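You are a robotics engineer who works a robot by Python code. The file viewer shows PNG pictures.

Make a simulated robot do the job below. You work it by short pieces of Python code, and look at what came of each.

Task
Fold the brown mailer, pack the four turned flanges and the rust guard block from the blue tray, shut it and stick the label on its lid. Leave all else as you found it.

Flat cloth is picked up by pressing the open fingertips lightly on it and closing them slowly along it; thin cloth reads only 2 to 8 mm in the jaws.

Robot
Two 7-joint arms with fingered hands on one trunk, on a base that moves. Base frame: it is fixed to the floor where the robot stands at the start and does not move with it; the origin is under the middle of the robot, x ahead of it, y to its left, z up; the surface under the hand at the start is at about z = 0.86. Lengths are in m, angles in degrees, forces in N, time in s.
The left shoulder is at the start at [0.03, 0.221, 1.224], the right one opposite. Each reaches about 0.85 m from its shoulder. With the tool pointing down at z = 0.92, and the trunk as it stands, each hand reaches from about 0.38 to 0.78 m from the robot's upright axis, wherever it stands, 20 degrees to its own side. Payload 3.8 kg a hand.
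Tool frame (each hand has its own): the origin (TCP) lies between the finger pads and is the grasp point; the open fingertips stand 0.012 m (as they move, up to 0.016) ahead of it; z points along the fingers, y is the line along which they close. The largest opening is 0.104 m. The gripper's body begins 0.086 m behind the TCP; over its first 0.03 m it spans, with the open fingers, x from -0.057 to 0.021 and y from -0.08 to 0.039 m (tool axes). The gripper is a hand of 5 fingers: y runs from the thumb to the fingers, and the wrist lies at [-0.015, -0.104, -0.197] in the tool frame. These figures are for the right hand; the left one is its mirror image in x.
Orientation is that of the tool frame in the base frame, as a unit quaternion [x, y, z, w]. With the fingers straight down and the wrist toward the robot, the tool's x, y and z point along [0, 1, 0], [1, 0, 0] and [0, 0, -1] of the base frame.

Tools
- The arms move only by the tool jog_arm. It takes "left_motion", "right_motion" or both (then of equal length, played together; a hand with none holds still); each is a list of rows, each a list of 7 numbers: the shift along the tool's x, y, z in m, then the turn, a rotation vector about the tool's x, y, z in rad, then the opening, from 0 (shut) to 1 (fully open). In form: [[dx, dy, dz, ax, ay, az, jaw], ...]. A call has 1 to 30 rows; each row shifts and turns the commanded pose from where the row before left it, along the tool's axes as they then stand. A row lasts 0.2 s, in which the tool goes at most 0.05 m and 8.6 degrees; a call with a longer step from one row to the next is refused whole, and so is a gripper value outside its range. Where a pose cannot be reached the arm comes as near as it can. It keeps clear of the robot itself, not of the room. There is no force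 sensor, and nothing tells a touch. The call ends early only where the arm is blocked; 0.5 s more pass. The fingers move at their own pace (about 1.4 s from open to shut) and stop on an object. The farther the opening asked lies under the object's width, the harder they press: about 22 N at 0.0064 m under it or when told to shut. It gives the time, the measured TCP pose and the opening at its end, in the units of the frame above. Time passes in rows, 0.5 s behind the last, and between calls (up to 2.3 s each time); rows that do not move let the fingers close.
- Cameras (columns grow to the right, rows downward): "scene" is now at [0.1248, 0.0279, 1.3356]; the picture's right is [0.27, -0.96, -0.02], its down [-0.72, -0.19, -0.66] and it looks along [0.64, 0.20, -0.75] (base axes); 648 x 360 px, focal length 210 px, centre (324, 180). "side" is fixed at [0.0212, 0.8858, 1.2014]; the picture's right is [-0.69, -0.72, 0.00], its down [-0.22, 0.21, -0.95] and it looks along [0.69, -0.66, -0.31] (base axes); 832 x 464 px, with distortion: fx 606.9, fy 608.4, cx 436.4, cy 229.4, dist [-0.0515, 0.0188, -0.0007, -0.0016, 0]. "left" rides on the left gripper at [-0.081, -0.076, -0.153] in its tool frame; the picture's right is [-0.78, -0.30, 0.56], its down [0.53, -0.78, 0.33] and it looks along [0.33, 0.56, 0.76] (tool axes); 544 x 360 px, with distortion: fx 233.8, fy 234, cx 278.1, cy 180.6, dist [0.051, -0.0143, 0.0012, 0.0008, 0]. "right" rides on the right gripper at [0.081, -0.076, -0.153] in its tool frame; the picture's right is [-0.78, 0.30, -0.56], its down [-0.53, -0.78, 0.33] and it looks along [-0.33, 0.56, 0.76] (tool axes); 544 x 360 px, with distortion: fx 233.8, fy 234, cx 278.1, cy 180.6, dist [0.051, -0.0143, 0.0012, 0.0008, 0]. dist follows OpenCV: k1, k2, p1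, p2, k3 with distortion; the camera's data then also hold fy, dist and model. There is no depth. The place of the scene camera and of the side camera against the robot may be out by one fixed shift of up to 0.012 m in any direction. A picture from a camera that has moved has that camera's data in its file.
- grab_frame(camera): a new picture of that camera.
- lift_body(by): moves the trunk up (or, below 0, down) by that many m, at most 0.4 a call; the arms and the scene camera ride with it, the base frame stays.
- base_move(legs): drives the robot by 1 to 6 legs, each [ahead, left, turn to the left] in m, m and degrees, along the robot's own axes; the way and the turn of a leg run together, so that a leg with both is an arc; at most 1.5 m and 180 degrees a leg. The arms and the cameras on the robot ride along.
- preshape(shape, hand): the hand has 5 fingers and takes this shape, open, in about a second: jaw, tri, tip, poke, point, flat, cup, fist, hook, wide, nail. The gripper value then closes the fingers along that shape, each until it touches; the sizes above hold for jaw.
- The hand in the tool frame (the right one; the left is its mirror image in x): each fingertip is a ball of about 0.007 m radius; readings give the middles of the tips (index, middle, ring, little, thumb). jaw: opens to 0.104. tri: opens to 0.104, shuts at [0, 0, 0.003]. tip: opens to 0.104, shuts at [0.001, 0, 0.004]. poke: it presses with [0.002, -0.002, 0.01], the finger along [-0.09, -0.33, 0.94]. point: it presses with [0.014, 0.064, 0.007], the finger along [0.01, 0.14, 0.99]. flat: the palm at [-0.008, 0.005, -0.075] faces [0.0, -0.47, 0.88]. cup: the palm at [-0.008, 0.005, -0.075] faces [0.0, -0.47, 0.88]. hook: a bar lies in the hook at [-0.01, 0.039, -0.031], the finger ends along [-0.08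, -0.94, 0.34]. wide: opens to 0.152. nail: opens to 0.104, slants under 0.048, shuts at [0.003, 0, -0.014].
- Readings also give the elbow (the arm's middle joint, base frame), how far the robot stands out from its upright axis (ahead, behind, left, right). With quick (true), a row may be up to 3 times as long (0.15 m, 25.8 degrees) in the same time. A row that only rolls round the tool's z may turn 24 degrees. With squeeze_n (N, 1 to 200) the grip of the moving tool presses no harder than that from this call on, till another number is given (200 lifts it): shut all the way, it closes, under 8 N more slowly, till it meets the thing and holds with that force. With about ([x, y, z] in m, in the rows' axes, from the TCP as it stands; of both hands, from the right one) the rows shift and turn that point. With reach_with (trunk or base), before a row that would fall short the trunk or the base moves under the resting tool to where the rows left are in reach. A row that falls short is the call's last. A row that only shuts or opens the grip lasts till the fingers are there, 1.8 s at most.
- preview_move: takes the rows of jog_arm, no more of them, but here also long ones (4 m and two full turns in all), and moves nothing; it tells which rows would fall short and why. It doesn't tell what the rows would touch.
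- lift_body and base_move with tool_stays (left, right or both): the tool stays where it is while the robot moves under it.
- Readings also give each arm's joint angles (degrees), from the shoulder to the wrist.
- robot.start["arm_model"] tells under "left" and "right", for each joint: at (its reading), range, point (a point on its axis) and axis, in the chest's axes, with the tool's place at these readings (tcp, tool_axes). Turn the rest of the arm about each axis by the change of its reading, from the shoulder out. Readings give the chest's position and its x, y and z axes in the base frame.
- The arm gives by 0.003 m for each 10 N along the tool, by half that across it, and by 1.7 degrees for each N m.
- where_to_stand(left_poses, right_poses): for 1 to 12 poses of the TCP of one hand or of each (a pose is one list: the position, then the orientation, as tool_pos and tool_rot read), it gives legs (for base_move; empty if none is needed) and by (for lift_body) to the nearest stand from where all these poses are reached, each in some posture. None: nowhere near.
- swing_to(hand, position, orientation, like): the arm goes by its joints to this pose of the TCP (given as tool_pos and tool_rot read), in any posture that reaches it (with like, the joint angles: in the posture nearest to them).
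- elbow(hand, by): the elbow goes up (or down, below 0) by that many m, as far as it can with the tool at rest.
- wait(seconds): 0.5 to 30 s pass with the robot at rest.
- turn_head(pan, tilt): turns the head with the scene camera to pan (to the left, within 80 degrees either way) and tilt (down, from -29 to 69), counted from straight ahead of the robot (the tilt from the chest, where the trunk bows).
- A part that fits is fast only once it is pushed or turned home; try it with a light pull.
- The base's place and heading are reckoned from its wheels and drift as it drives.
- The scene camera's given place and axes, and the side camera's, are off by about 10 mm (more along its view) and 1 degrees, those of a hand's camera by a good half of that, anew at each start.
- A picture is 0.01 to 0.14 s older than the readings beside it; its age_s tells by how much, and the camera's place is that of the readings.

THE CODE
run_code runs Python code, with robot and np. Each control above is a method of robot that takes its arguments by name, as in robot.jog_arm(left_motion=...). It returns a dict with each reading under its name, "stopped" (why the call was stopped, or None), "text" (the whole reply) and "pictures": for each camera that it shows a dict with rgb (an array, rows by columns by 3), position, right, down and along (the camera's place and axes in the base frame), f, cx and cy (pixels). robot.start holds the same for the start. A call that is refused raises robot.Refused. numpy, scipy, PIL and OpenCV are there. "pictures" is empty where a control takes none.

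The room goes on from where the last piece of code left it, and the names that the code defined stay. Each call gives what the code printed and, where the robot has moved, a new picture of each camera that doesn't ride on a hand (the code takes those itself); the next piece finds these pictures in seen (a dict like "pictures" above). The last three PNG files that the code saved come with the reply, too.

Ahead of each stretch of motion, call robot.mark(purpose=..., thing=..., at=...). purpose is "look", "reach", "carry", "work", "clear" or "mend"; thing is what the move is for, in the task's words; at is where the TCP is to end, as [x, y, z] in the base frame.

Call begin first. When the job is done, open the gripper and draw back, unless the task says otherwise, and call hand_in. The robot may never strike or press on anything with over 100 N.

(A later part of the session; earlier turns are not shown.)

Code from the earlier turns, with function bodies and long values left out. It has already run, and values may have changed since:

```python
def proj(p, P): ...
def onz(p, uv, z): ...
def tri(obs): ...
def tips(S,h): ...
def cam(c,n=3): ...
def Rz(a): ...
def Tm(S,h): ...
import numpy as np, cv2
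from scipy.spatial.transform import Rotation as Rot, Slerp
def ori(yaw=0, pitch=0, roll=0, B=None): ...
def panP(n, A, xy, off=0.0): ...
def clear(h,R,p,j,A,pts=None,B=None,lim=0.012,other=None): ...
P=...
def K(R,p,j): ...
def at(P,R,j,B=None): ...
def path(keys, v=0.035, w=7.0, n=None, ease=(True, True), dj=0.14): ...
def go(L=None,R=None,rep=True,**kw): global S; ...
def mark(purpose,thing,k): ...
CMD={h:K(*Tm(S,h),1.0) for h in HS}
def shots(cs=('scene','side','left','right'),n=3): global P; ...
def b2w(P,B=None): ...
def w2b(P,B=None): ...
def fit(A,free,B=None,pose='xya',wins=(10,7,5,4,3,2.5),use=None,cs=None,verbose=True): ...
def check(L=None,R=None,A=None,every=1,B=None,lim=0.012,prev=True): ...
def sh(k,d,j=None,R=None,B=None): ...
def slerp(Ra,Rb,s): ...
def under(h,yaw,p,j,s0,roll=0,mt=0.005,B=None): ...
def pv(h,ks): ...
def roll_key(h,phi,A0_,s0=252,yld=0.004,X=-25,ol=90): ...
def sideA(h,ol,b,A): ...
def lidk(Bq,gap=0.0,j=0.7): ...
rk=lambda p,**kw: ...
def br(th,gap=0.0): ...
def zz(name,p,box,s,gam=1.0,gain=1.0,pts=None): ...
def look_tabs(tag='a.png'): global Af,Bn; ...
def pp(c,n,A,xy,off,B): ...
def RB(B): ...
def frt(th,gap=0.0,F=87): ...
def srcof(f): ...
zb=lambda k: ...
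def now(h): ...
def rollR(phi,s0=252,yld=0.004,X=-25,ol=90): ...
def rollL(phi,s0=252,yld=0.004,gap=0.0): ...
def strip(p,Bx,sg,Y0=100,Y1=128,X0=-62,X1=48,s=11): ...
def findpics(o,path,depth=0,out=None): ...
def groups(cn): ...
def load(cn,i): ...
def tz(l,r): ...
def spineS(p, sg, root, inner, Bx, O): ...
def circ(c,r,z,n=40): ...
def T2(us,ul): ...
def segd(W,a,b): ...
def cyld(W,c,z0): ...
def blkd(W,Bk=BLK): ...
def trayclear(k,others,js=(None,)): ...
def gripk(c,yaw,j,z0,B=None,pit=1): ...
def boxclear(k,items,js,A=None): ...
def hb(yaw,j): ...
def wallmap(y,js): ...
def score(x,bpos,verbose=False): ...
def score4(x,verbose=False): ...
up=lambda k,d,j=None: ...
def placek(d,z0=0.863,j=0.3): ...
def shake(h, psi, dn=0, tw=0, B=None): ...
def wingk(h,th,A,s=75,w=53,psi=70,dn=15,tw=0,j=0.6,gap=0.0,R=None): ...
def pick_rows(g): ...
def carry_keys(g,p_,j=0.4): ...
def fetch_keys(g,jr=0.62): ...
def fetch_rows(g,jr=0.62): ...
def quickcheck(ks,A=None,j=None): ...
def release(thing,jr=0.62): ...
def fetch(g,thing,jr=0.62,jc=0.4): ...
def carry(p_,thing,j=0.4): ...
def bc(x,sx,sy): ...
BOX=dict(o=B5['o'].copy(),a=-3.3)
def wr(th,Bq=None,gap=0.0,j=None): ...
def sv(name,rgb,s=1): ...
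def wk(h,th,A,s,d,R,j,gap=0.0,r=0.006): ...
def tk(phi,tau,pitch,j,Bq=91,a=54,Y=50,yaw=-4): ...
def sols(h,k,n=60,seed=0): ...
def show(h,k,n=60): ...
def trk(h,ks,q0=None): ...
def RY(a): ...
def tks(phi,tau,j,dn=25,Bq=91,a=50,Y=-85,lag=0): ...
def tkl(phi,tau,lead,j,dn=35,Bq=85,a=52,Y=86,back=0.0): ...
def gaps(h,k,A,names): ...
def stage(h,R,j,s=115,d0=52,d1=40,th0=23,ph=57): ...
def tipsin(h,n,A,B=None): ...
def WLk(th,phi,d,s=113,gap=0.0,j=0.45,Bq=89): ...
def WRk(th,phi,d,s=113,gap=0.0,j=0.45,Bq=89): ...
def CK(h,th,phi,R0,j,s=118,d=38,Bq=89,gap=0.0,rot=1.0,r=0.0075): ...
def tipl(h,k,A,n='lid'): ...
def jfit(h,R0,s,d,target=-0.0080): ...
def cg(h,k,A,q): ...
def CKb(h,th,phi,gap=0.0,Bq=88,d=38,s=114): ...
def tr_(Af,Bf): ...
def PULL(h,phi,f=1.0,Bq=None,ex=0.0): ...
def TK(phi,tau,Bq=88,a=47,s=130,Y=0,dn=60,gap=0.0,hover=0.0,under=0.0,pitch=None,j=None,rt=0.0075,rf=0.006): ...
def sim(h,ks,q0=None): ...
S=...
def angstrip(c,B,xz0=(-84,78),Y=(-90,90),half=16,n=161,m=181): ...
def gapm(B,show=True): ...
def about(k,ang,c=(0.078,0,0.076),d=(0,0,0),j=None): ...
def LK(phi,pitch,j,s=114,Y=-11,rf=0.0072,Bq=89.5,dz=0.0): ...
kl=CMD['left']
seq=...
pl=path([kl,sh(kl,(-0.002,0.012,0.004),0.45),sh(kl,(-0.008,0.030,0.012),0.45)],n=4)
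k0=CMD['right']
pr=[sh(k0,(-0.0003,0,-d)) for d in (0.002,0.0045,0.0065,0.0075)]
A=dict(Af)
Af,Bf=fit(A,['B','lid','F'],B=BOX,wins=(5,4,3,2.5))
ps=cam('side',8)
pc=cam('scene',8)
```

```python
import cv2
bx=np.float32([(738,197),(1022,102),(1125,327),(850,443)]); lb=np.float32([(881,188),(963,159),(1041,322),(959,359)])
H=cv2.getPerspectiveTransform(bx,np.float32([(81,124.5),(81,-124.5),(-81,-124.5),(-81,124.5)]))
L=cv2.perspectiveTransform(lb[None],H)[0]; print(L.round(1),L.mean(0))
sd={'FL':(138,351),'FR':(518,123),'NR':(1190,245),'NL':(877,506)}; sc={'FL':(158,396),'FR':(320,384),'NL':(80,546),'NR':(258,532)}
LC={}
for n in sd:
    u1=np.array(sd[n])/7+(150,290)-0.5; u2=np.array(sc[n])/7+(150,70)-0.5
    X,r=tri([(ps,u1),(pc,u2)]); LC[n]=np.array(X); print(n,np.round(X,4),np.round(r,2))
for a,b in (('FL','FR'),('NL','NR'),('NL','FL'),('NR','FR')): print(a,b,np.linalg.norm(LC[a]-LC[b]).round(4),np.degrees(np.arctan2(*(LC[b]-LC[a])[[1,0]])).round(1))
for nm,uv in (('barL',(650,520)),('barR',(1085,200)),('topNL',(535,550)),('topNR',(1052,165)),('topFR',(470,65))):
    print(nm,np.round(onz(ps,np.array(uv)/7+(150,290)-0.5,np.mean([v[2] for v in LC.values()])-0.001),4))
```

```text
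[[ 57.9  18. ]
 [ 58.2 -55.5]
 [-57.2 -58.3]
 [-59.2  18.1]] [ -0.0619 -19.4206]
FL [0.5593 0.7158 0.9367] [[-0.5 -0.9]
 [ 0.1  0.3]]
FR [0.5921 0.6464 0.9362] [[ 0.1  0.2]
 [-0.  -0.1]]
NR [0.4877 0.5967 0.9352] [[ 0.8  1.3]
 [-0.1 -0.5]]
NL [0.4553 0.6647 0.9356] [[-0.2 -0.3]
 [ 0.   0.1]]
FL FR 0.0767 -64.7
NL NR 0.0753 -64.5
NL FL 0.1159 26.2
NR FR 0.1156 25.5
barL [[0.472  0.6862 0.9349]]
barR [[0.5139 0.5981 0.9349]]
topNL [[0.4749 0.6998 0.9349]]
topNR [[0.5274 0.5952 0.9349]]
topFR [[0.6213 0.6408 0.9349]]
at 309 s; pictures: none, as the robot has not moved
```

```python
BOX['o']=np.array(Bf['o']); BOX['a']=float(Bf['a']); AC=dict(Af); AC.update(T=88,WL=88,WR=88)
LH=25.7; LN=(LC['NL']+LC['NR'])/2; LN[2]=0.9358
def labk(d,dz,j,pitch=60,LN_=None,H=None,lat=0.0):
    H=LH if H is None else H; n=LN if LN_ is None else LN_; e=np.array([np.cos(np.radians(H)),np.sin(np.radians(H)),0]); l=np.array([-e[1],e[0],0])
    return K(ori(H-BOX['a'],pitch),n+e*d+l*lat+[0,0,dz],j)
kg=labk(0.0114,0.002,0.3); kpre=labk(-0.038,0.010,0.3)
print(kg[0].round(2),kg[1].round(3))
kl=CMD['left']
kmid=K(slerp(kl[0],kpre[0],0.55),np.array([0.455,0.45,1.005]),0.35)
pl=path([kl,kmid,kpre],v=0.045,w=8); Qs,w=sim('left',pl); print(len(pl),w,np.abs(np.diff(Qs,axis=0)).max())
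k0=CMD['right']
kwait=at(np.array([0.020,-0.120,0.135]),ori(50,0),0.4)
pr=path([k0,sh(k0,(-0.002,-0.004,0.030),0.65),kwait],v=0.03,w=7); Qr,w=sim('right',pr); print(len(pr),w,Qr[-1].round(0))
check(pl,pr,AC,every=1,lim=0.03)
```

```text
[[-0.43  0.45  0.78]
 [ 0.9   0.22  0.38]
 [ 0.    0.87 -0.5 ]] [0.482 0.636 0.938]
13 0.0010957179409845875 9.674151373600239
13 0.004592748341503957 [ 56.  22. -41.  89.  53. -79.  -4.]
0 l [-52. 156. 140.] j0.44 [  8.  46.  -3.  92. -43.  52.  94.]  
0 r [-78.  -1.  82.] j0.70 [ 37.   5. -58. 105. -12. -90.  62.]  F/thumb_tip 29, lid/middle_tip 8
1 l [-65. 187. 141.] j0.43 [ -1.  48.   5.  97. -41.  48.  93.]  
1 r [-79.  -4.  99.] j0.65 [ 38.   4. -57. 107. -11. -92.  61.]  F/thumb_tip 29, lid/middle_tip 25
2 l [-80. 223. 141.] j0.41 [-11.  47.  14. 101. -40.  43.  91.]  
2 r [-78.  -9. 106.] j0.62 [ 38.   5. -56. 108. -10. -93.  59.]  
3 l [-93. 259. 142.] j0.39 [-18.  45.  21. 104. -40.  39.  90.]  
3 r [-75. -14. 112.] j0.58 [ 39.   6. -55. 109.  -8. -93.  57.]  
4 l [-105.  294.  142.] j0.38 [-23.  42.  27. 106. -40.  36.  90.]  
4 r [-70. -22. 118.] j0.55 [ 39.   7. -53. 110.  -5. -92.  55.]  
5 l [-116.  328.  142.] j0.36 [-26.  39.  32. 107. -41.  32.  90.]  
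5 r [-64. -31. 122.] j0.52 [ 40.   9. -51. 110.  -1. -91.  51.]  
6 l [-124.  361.  142.] j0.35 [-28.  36.  35. 108. -41.  28.  89.]  
6 r [-56. -41. 126.] j0.49 [ 41.  11. -49. 110.   5. -89.  46.]  
7 l [-131.  394.  139.] j0.34 [-28.  34.  37. 108. -42.  24.  88.]  
7 r [-45. -53. 129.] j0.46 [ 43.  14. -47. 110.  12. -86.  40.]  
8 l [-138.  426.  131.] j0.33 [-27.  31.  38. 106. -43.  20.  87.]  
8 r [-33. -66. 132.] j0.44 [ 45.  16. -44. 108.  21. -84.  32.]  
9 l [-144.  457.  119.] j0.32 [-25.  28.  38. 105. -45.  17.  84.]  
9 r [-19. -81. 133.] j0.42 [ 47.  19. -42. 104.  30. -81.  23.]  
10 l [-149.  488.  104.] j0.31 [-21.  24.  39. 102. -46.  13.  80.]  
10 r [ -4. -97. 134.] j0.41 [ 50.  20. -41.  99.  40. -80.  12.]  
11 l [-152.  513.   90.] j0.30 [-16.  20.  40.  99. -48.  11.  77.]  
11 r [  11. -112.  135.] j0.40 [ 53.  21. -40.  92.  48. -79.   1.]  
12 l [-153.  526.   83.] j0.30 [-13.  18.  41.  97. -49.  10.  74.]  
12 r [  20. -120.  135.] j0.40 [ 55.  21. -40.  88.  52. -79.  -5.]  
every row is in reach
at 309 s; pictures: scene, side
```

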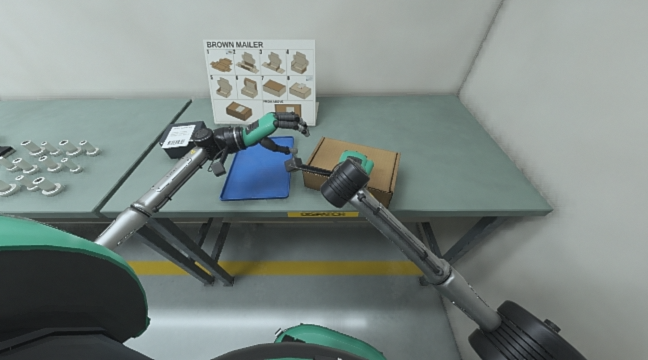

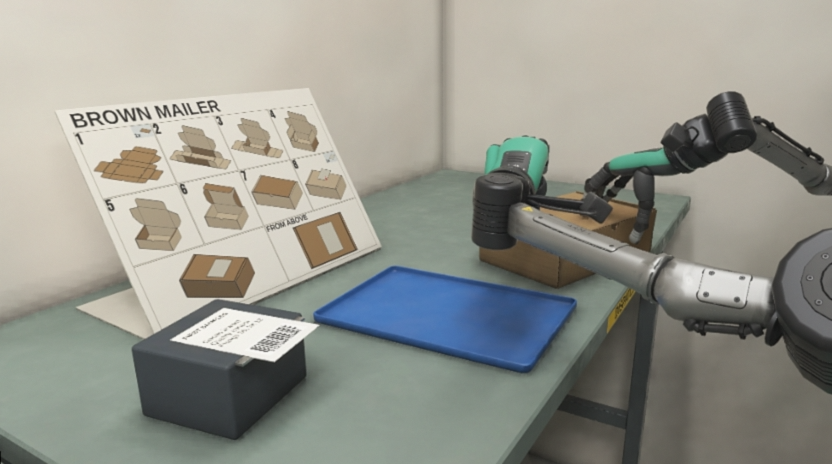

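```python
mark('reach','label',pl[-1])
go(pl,pr)
shots()
Af,Bf=fit(dict(AC),['B','lid','F'],B=BOX,wins=(6,5,4,3,2.5))
pts=[LC[n] for n in ('FL','FR','NR','NL')]
zz('a.png',P['left'],(180,100,480,330),4,pts=np.array(pts))
zz('b.png',P['right'],(0,0,544,360),2,gam=0.8)
zz('c.png',P['side'],(460,160,700,300),5,gam=0.8)
```

```text
left box [-152.9  525.8   84.5] off cmd (box axes, mm) [ 0.3 -0.7  1.7] 0.2 deg w 0.0326 [-13.9, 18.3, 40.4, 97.1, -48.2, 9.6, 74.4] elbow [-0.37  0.55  0.1 ]
right box [  21.2 -121.   136.7] off cmd (box axes, mm) [ 1.2 -1.   1.7] 0.6 deg w 0.042 [55.2, 20.6, -38.8, 88.2, 51.8, -80.1, -5.9] elbow [-0.26 -0.14  0.21]
t 312.3 stopped None chest [-0.0107, -0.0002, 1.226] [0.0024, -0.0018, -0.0]
fit table [121.  145.2   2.2] a -3.5 p 0.0 r 0.0 B=89.6(0.2) lid=91.6(0.2) F=88.1(0.2) n [482, 482, 521] med 0.49
Traceback (most recent call last):
  File "code251", line 6, in <module>
    zz('a.png',P['left'],(180,100,480,330),4,pts=np.array(pts))
    ~~^^^^^^^^^^^^^^^^^^^^^^^^^^^^^^^^^^^^^^^^^^^^^^^^^^^^^^^^^
  File "code107", line 9, in zz
    for (u,v),c in pts:
        ^^^^^^^
ValueError: too many values to unpack (expected 2)
at 312 s; pictures: scene, side
```

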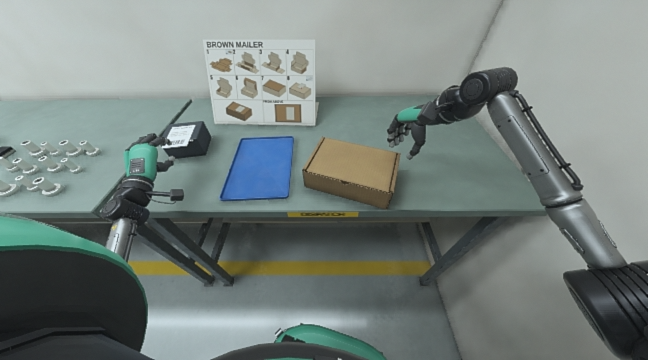

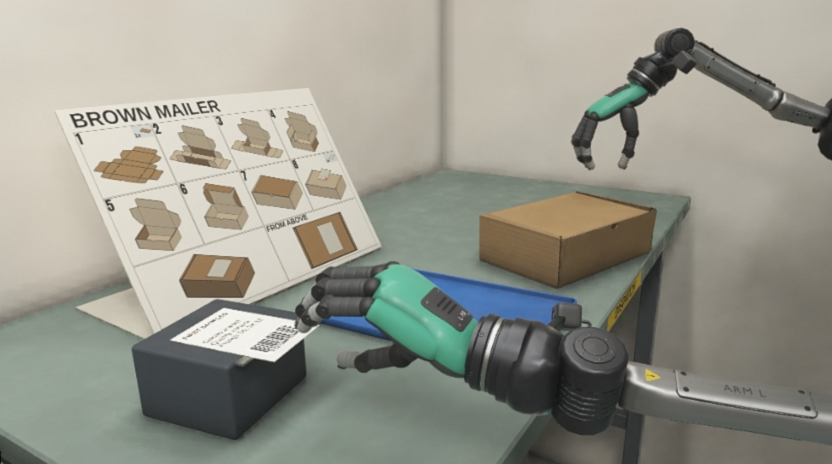

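```python
uv=np.asarray(proj(P['left'],np.array(pts)))[:,:2]; print(uv.round(1))
zz('a.png',P['left'],(220,140,420,300),6,pts=[(tuple(u),(255,0,0)) for u in uv])
tp=np.array(tips(S,'left')); u2=np.asarray(proj(P['side'],tp))[:,:2]
zz('b.png',P['side'],(220,260,420,400),6,pts=[(tuple(u),(255,0,0)) for u in u2])
zz('c.png',P['right'],(0,0,544,360),2,gam=0.8)
```

```text
[[296.8 211.3]
 [343.7 182.9]
 [334.6 200.7]
 [267.4 240.1]]
at 312 s; pictures: a.png, b.png, c.png
```

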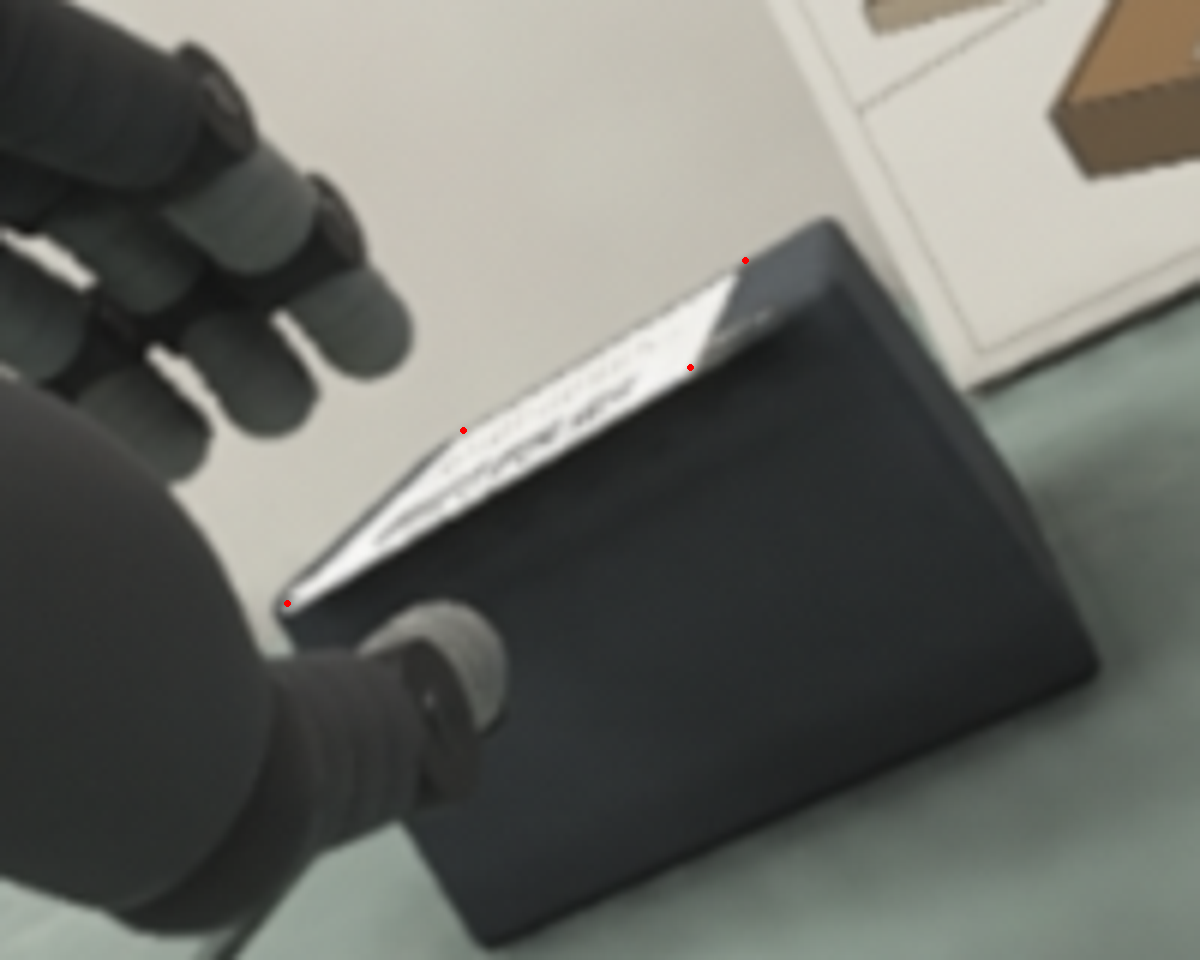

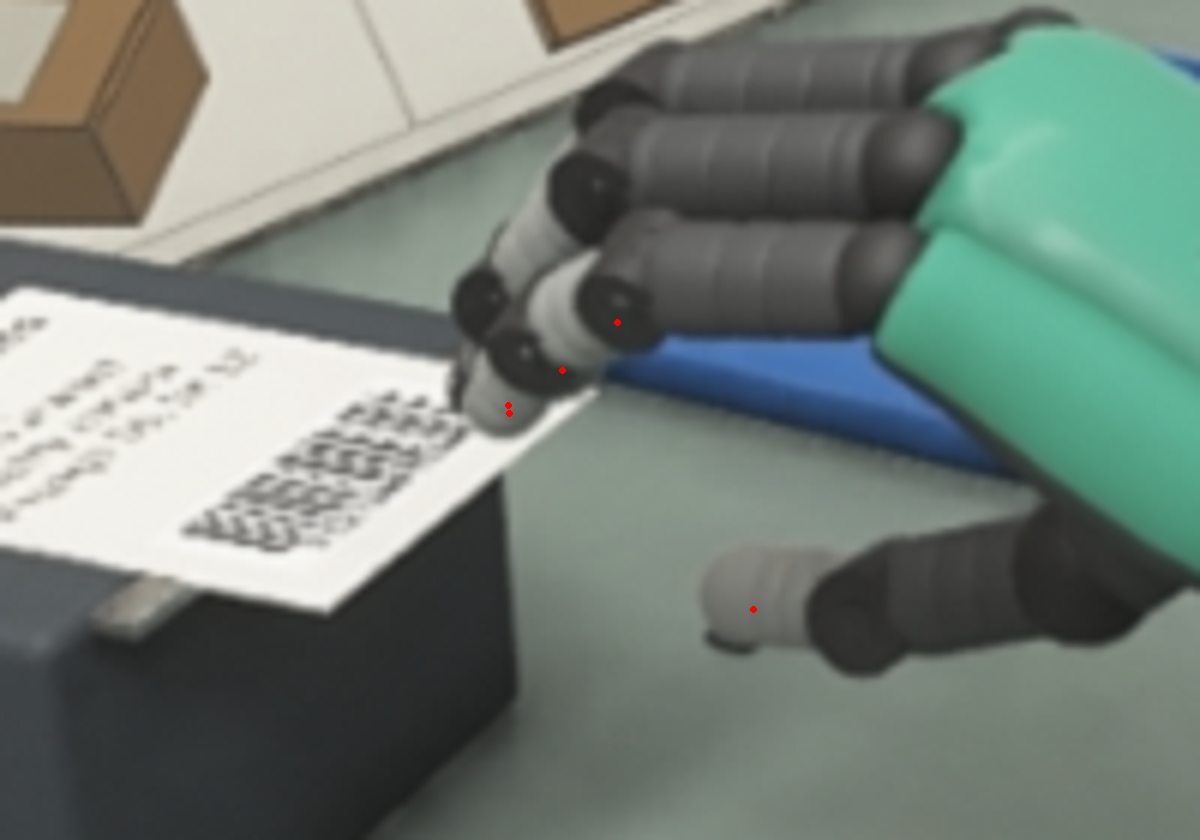

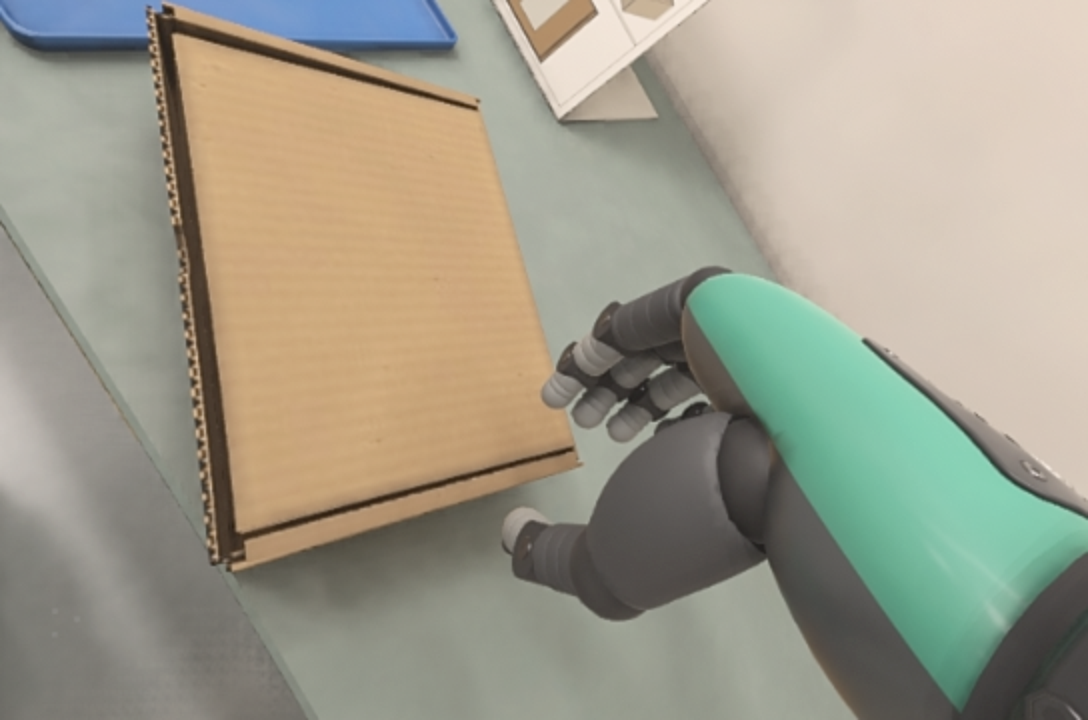

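```python
kg=labk(0.0115,0.0004,0.3)
pl=path([CMD['left'],labk(-0.012,0.002,0.3),kg],n=5)+[K(kg[0],kg[1],0.0)]
mark('reach','label',kg)
go(pl,None,squeeze_n=12)
print(S['left_fingertips'])
shots(('side','left'))
zz('a.png',P['left'],(220,140,420,300),6)
zz('b.png',P['side'],(150,250,380,400),5)
```

```text
left box [-109.7  549.2   75.9] off cmd (box axes, mm) [ 0.4 -1.6  2.7] 0.2 deg w 0.0013 [-3.2, 21.2, 38.3, 85.5, -48.6, 12.3, 70.5] elbow [-0.32  0.55  0.1 ]
right box [  20.8 -121.1  136.7] off cmd (box axes, mm) [ 0.8 -1.1  1.7] 0.2 deg w 0.042 [55.1, 20.6, -38.8, 88.4, 51.6, -80.1, -5.7] elbow [-0.26 -0.14  0.21]
t 315.6 stopped None chest [-0.0109, -0.0005, 1.226] [0.0024, -0.0018, -0.0]
[[-0.0056, 0.0047, 0.0043], [0.0112, 0.0064, 0.0029], [0.0284, 0.0025, 0.0005], [0.0433, 0.0033, -0.0122], [0.0002, -0.0076, 0.0025]]
at 316 s; pictures: scene, side, a.png, b.png
```

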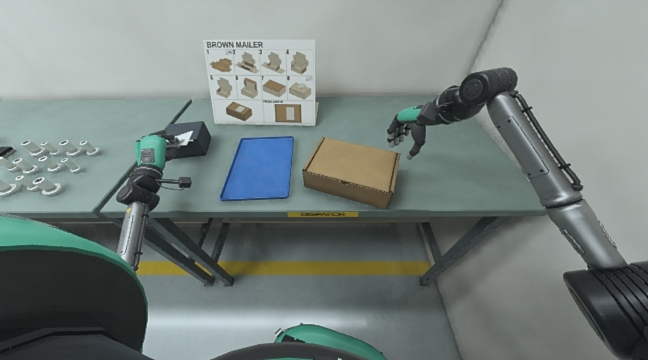

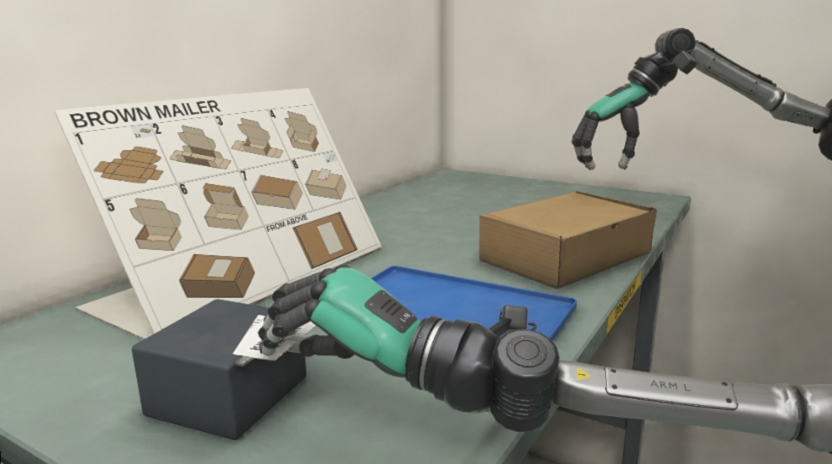

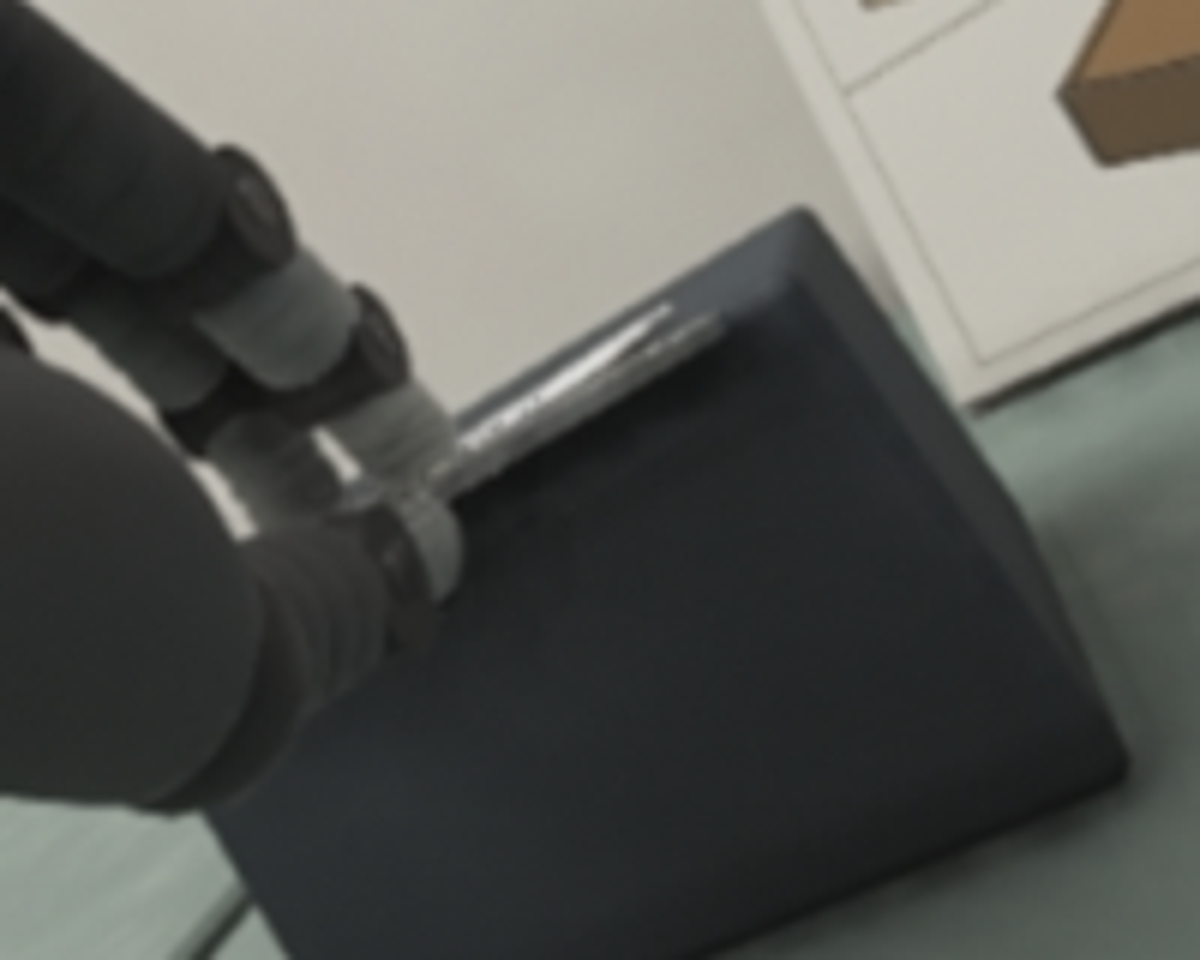

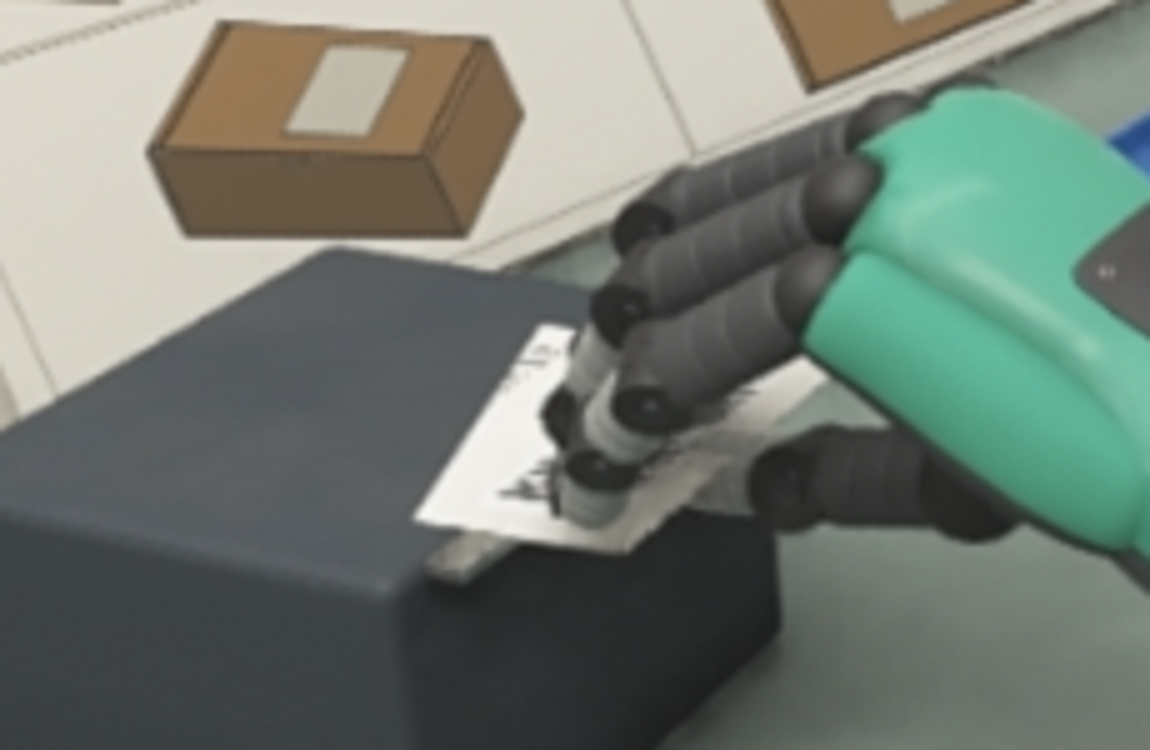

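```python
k0=CMD['left']
k1=labk(-0.012,0.018,0.0); k2=labk(-0.045,0.060,0.0); k3=labk(-0.060,0.085,0.0,lat=-0.03)
pl=path([k0,k1,k2,k3],v=0.022,w=7)
print(len(pl),pv('left',pl))
mark('carry','label',pl[-1])
go(pl,None)
print(S['left_fingertips'])
shots(('scene','side','left'),5)
zz('a.png',P['left'],(220,120,460,340),5)
zz('b.png',P['side'],(220,170,480,350),5)
zz('c.png',P['scene'],(110,90,230,190),9)
```

```text
8 every row is in reach
left box [-158.   488.2  161.3] off cmd (box axes, mm) [-0.4 -1.3  3.5] 0.1 deg w 0.0 [-30.3, 30.5, 38.0, 115.0, -43.0, -10.0, 84.8] elbow [-0.41  0.62  0.15]
right box [  21.4 -120.8  137.1] off cmd (box axes, mm) [ 1.4 -0.8  2.1] 0.2 deg w 0.042 [55.3, 20.6, -38.8, 88.3, 51.6, -80.1, -5.7] elbow [-0.27 -0.14  0.21]
t 317.7 stopped None chest [-0.0106, -0.0002, 1.2256] [0.0024, -0.0018, -0.0]
[[-0.0061, 0.0037, 0.0052], [0.011, 0.0037, 0.0024], [0.028, 0.0016, 0.0001], [0.0437, 0.002, -0.012], [-0.0014, -0.0055, 0.002]]
at 318 s; pictures: scene, side, a.png, b.png, c.png
```

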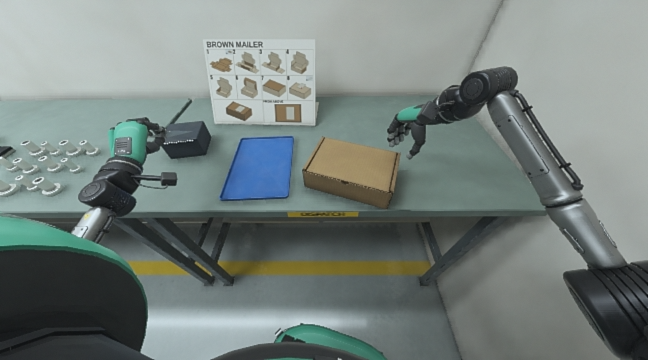

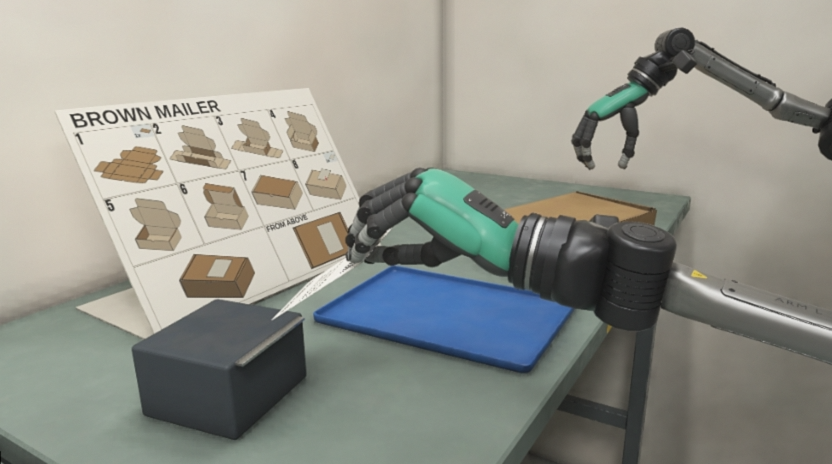

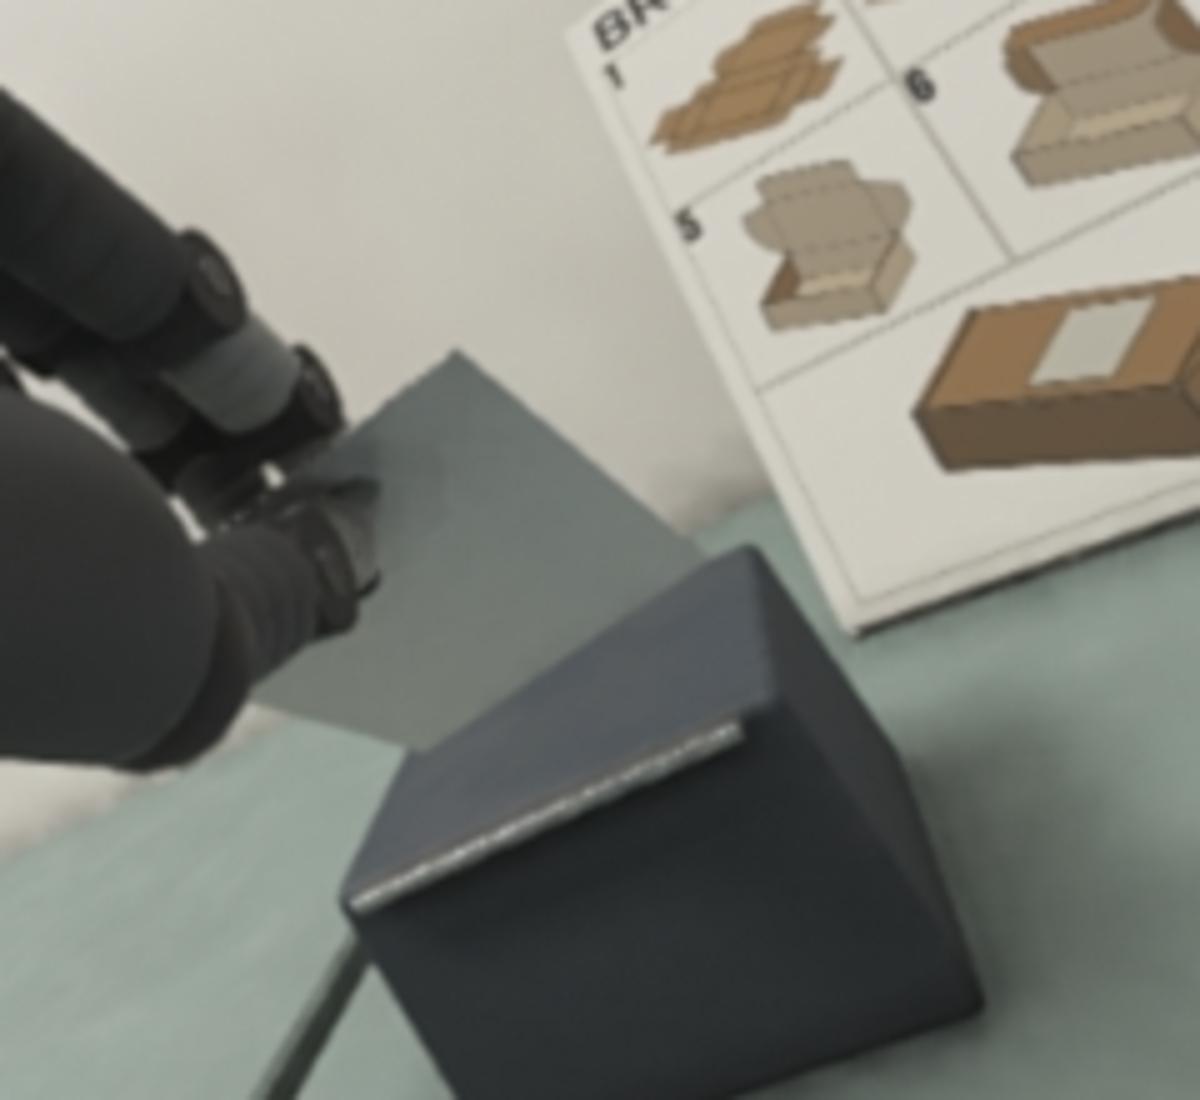

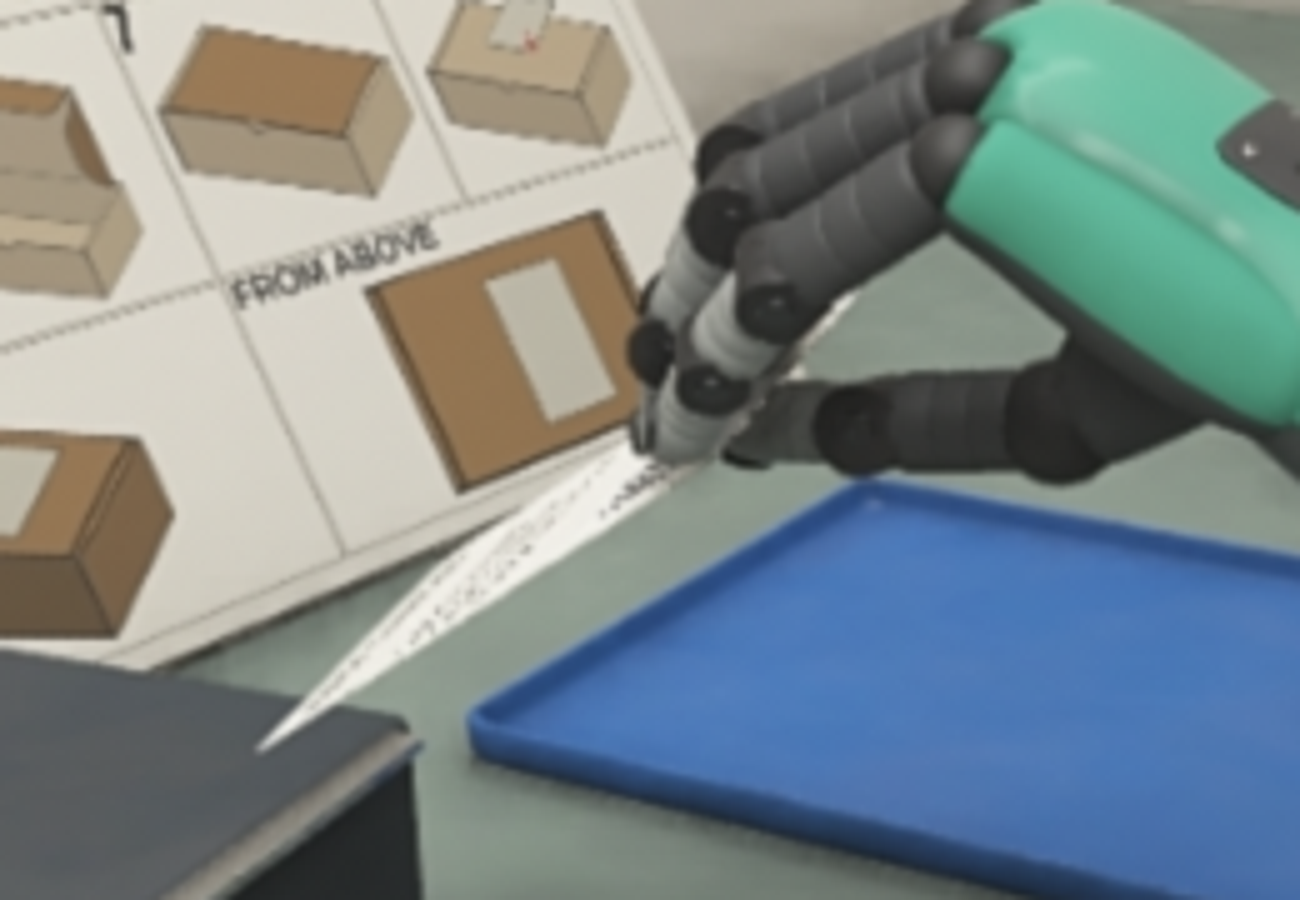

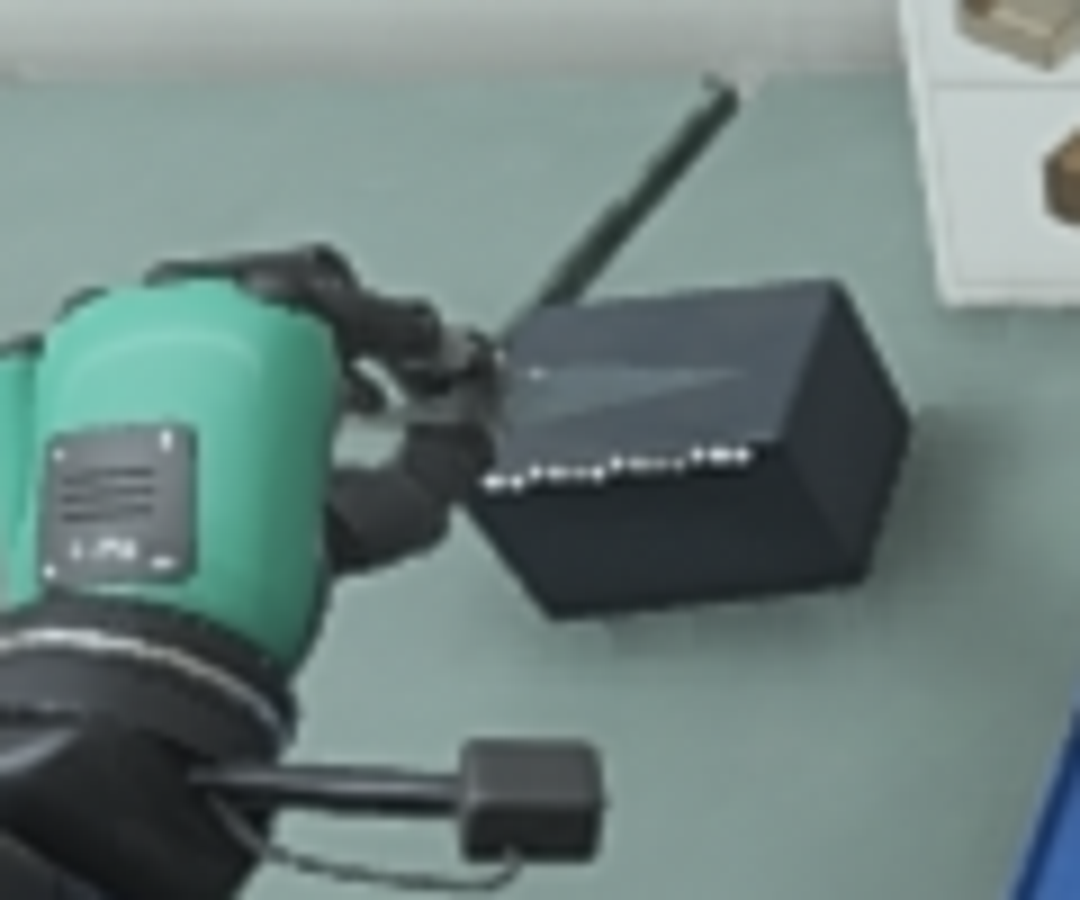

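```python
from scipy.optimize import least_squares
LM={'NL':(-0.0578,0.038,0),'NR':(-0.0578,-0.038,0),'FR':(0.0578,-0.038,0),'FL':(0.0578,0.038,0)}
def labfit(obs,R0_,p0_):
    def f(x):
        R=Rot.from_rotvec(x[:3]).as_matrix()@R0_; p=p0_+x[3:]
        return np.concatenate([(np.asarray(proj(P[c],(p+R@np.array(LM[n]))[None]))[0,:2]-uv)*w for c,n,uv,w in obs])
    r=least_squares(f,np.zeros(6)); print('res',r.fun.round(1))
    return Rot.from_rotvec(r.x[:3]).as_matrix()@R0_,p0_+r.x[3:]
Z=lambda uv,s,o: np.array(uv)/s+o-0.5
obs=[('left','NR',Z((457,350),5,(220,120)),1),('left','FR',Z((712,558),5,(220,120)),0.6),('left','FL',Z((430,752),5,(220,120)),1),
     ('side','FL',Z((257,753),5,(220,170)),1),('scene','FR',Z((740,372),9,(110,90)),1)]
Rh,ph=Tm(S,'left')
R00=Rz(LH)@Rot.from_euler('y',38,degrees=True).as_matrix()
RL,pL=labfit(obs,R00,ph+R00@np.array([0.046,0,0]))
print('yaw,pitch,roll',Rot.from_matrix(RL).as_euler('ZYX',degrees=True).round(1),'TCP in label',(RL.T@(ph-pL)*1000).round(1))
print('tips in label',((np.array(tips(S,'left'))-pL)@RL*1000).round(1))
cs_=np.array([pL+RL@np.array(LM[n]) for n in LM]); print(cs_.round(3))
for nm,c,box,s in (('a.png','left',(220,120,460,340),4),('b.png','side',(220,170,480,350),4)):
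    zz(nm,P[c],box,s,pts=[(tuple(u),(255,0,0)) for u in np.asarray(proj(P[c],cs_))[:,:2]])
```

```text
res [-0.   0.   0.1 -0.4 -0.5 -0.5  0.1  0.6  0.9  0.1]
yaw,pitch,roll [27.6 34.3 -6.3] TCP in label [-47.3  -1.6   3.3]
tips in label [[-42.6  -8.3   6.6]
 [-44.9   8.7   8.6]
 [-46.6  25.9   8.6]
 [-58.3  41.9  10.2]
 [-45.   -2.4  -2.1]]
[[0.4   0.605 1.024]
 [0.44  0.54  1.031]
 [0.524 0.584 0.966]
 [0.485 0.649 0.959]]
at 318 s; pictures: a.png, b.png
```

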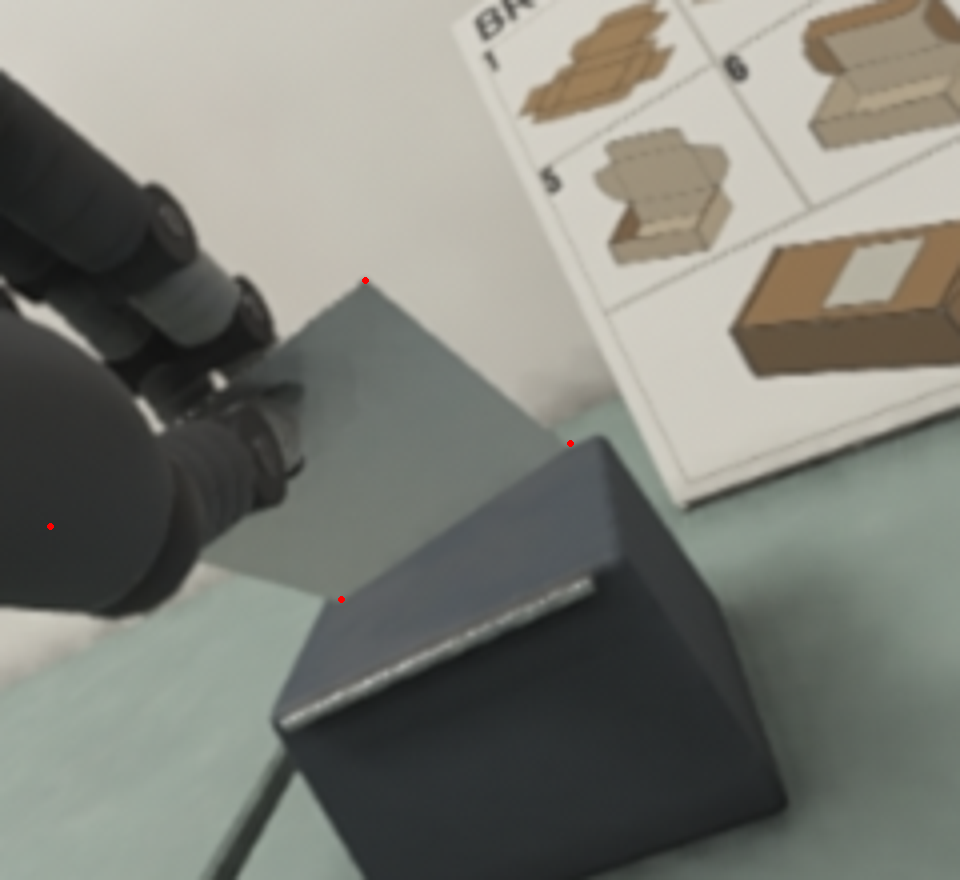

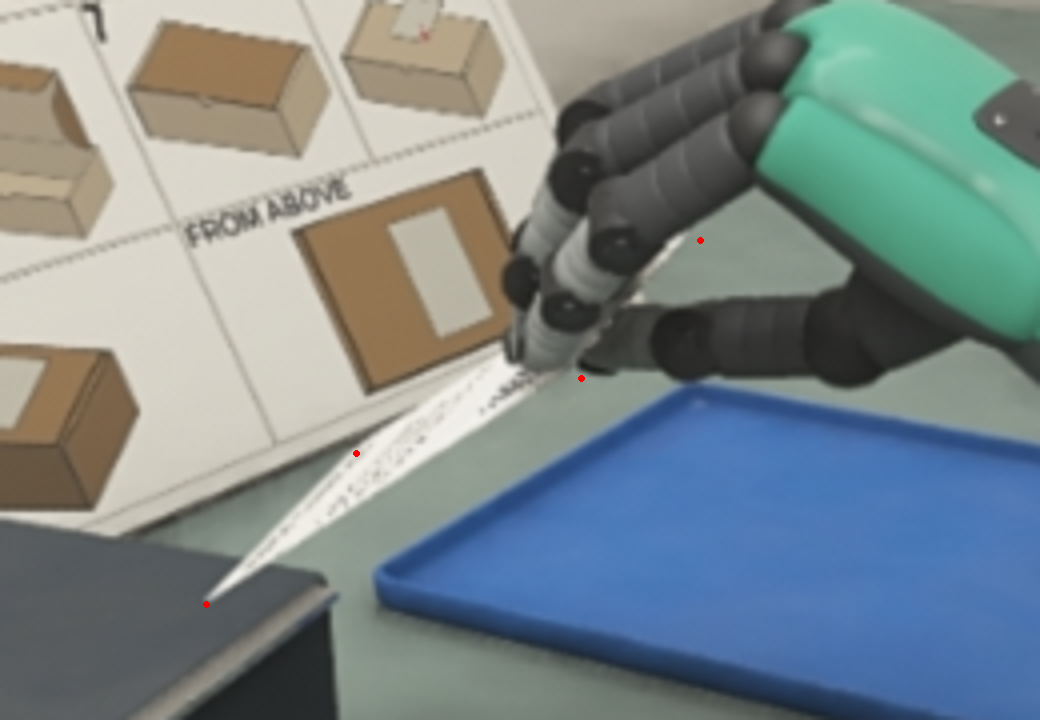

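```python
obs2=obs+[('side','NR',Z((853,293),5,(220,170)),0.7)]
RL,pL=labfit(obs2,RL,pL)
print(Rot.from_matrix(RL).as_euler('ZYX',degrees=True).round(1),(RL.T@(ph-pL)*1000).round(1))
GRl=Rh.T@RL; Gpl=Rh.T@(pL-ph)
BOX['o']=np.array(Bf['o']); BOX['a']=float(Bf['a']); AC=dict(Af)
print('lid top z at far/near label edge',[(panP('lid',AC,(154.5+s,-19),-0.0022)*1000).round(1) for s in (22,137)])
def layk(tilt,dz,X=0.0578,Y=-0.0194,yaw=0.0,j=0.0):
    Rl=Rz(BOX['a']+yaw)@Rot.from_euler('y',tilt,degrees=True).as_matrix(); far=b2w(np.array([X,Y,ZL+dz]))
    pl_=far-Rl@np.array([0.0578,0,0]); Rh_=Rl@GRl.T
    return K(Rh_,pl_-Rh_@Gpl,j)
ZL=panP('lid',AC,(154.5+22,-19),-0.0022)[2]
for tilt in (24,21,19,17):
    k=layk(tilt,0); print(tilt,(w2b(k[1])*1000).round(0),'hand pitch %.0f'%np.degrees(np.arccos(-k[0][2,2])),clear('left',*k,AC,None,None,0.02))
kh=layk(20,0.022,X=0.0558)
k0=CMD['left']; km=K(slerp(k0[0],kh[0],0.6),np.array([0.462,0.30,1.035]),0.0)
pl=path([k0,km,kh],v=0.04,w=6); Qs,w=sim('left',pl); print(len(pl),w,np.abs(np.diff(Qs,axis=0)).max(),Qs[-1].round(0))
for k in pl:
    c=np.array([k[1]+k[0]@(Gpl+GRl@np.array(LM[n])) for n in LM]); print(c[:,2].min().round(3),end=' ')
print(); check(pl,None,AC,every=3,lim=0.03)
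```

```text
res [-0.2 -0.9  0.1 -0.3 -0.2 -0.3 -1.1  1.2  0.9 -0.   1.6  0.6]
[27.7 34.9 -6.6] [-48.8  -1.7   1.9]
lid top z at far/near label edge [array([ 58. , -19. ,  75.7]), array([-57. , -19. ,  73.4])]
24 [-39. -21. 121.] hand pitch 71 
21 [-41. -21. 116.] hand pitch 74 F/thumb 16
19 [-42. -21. 112.] hand pitch 76 F/thumb 11, lid/thumb 16, T/thumb 16
17 [-44. -21. 109.] hand pitch 78 F/thumb 6, lid/thumb 12, T/thumb 12
15 0.004660797881702776 8.492660555991186 [-15. -18.  -9. 113. -47.  19.  22.]
0.958 0.964 0.97 0.974 0.978 0.981 0.983 0.985 0.986 0.984 0.981 0.976 0.97 0.964 0.961 
0 l [-151.  473.  160.] j0.00 [-30.  28.  37. 116. -44.  -9.  84.]  
3 l [-134.  364.  170.] j0.00 [-28.  18.  29. 126. -51.  -4.  80.]  
6 l [-113.  250.  172.] j0.00 [-25.   7.  18. 131. -60.   2.  72.]  
9 l [-88. 138. 167.] j0.00 [-21.  -7.   5. 129. -66.  10.  60.]  
12 l [-58.  27. 147.] j0.00 [-18. -19.  -4. 119. -61.  19.  39.]  
14 l [-44. -21. 136.] j0.00 [-16. -21.  -7. 112. -54.  21.  28.]  
every row is in reach
at 318 s; pictures: scene, side
```

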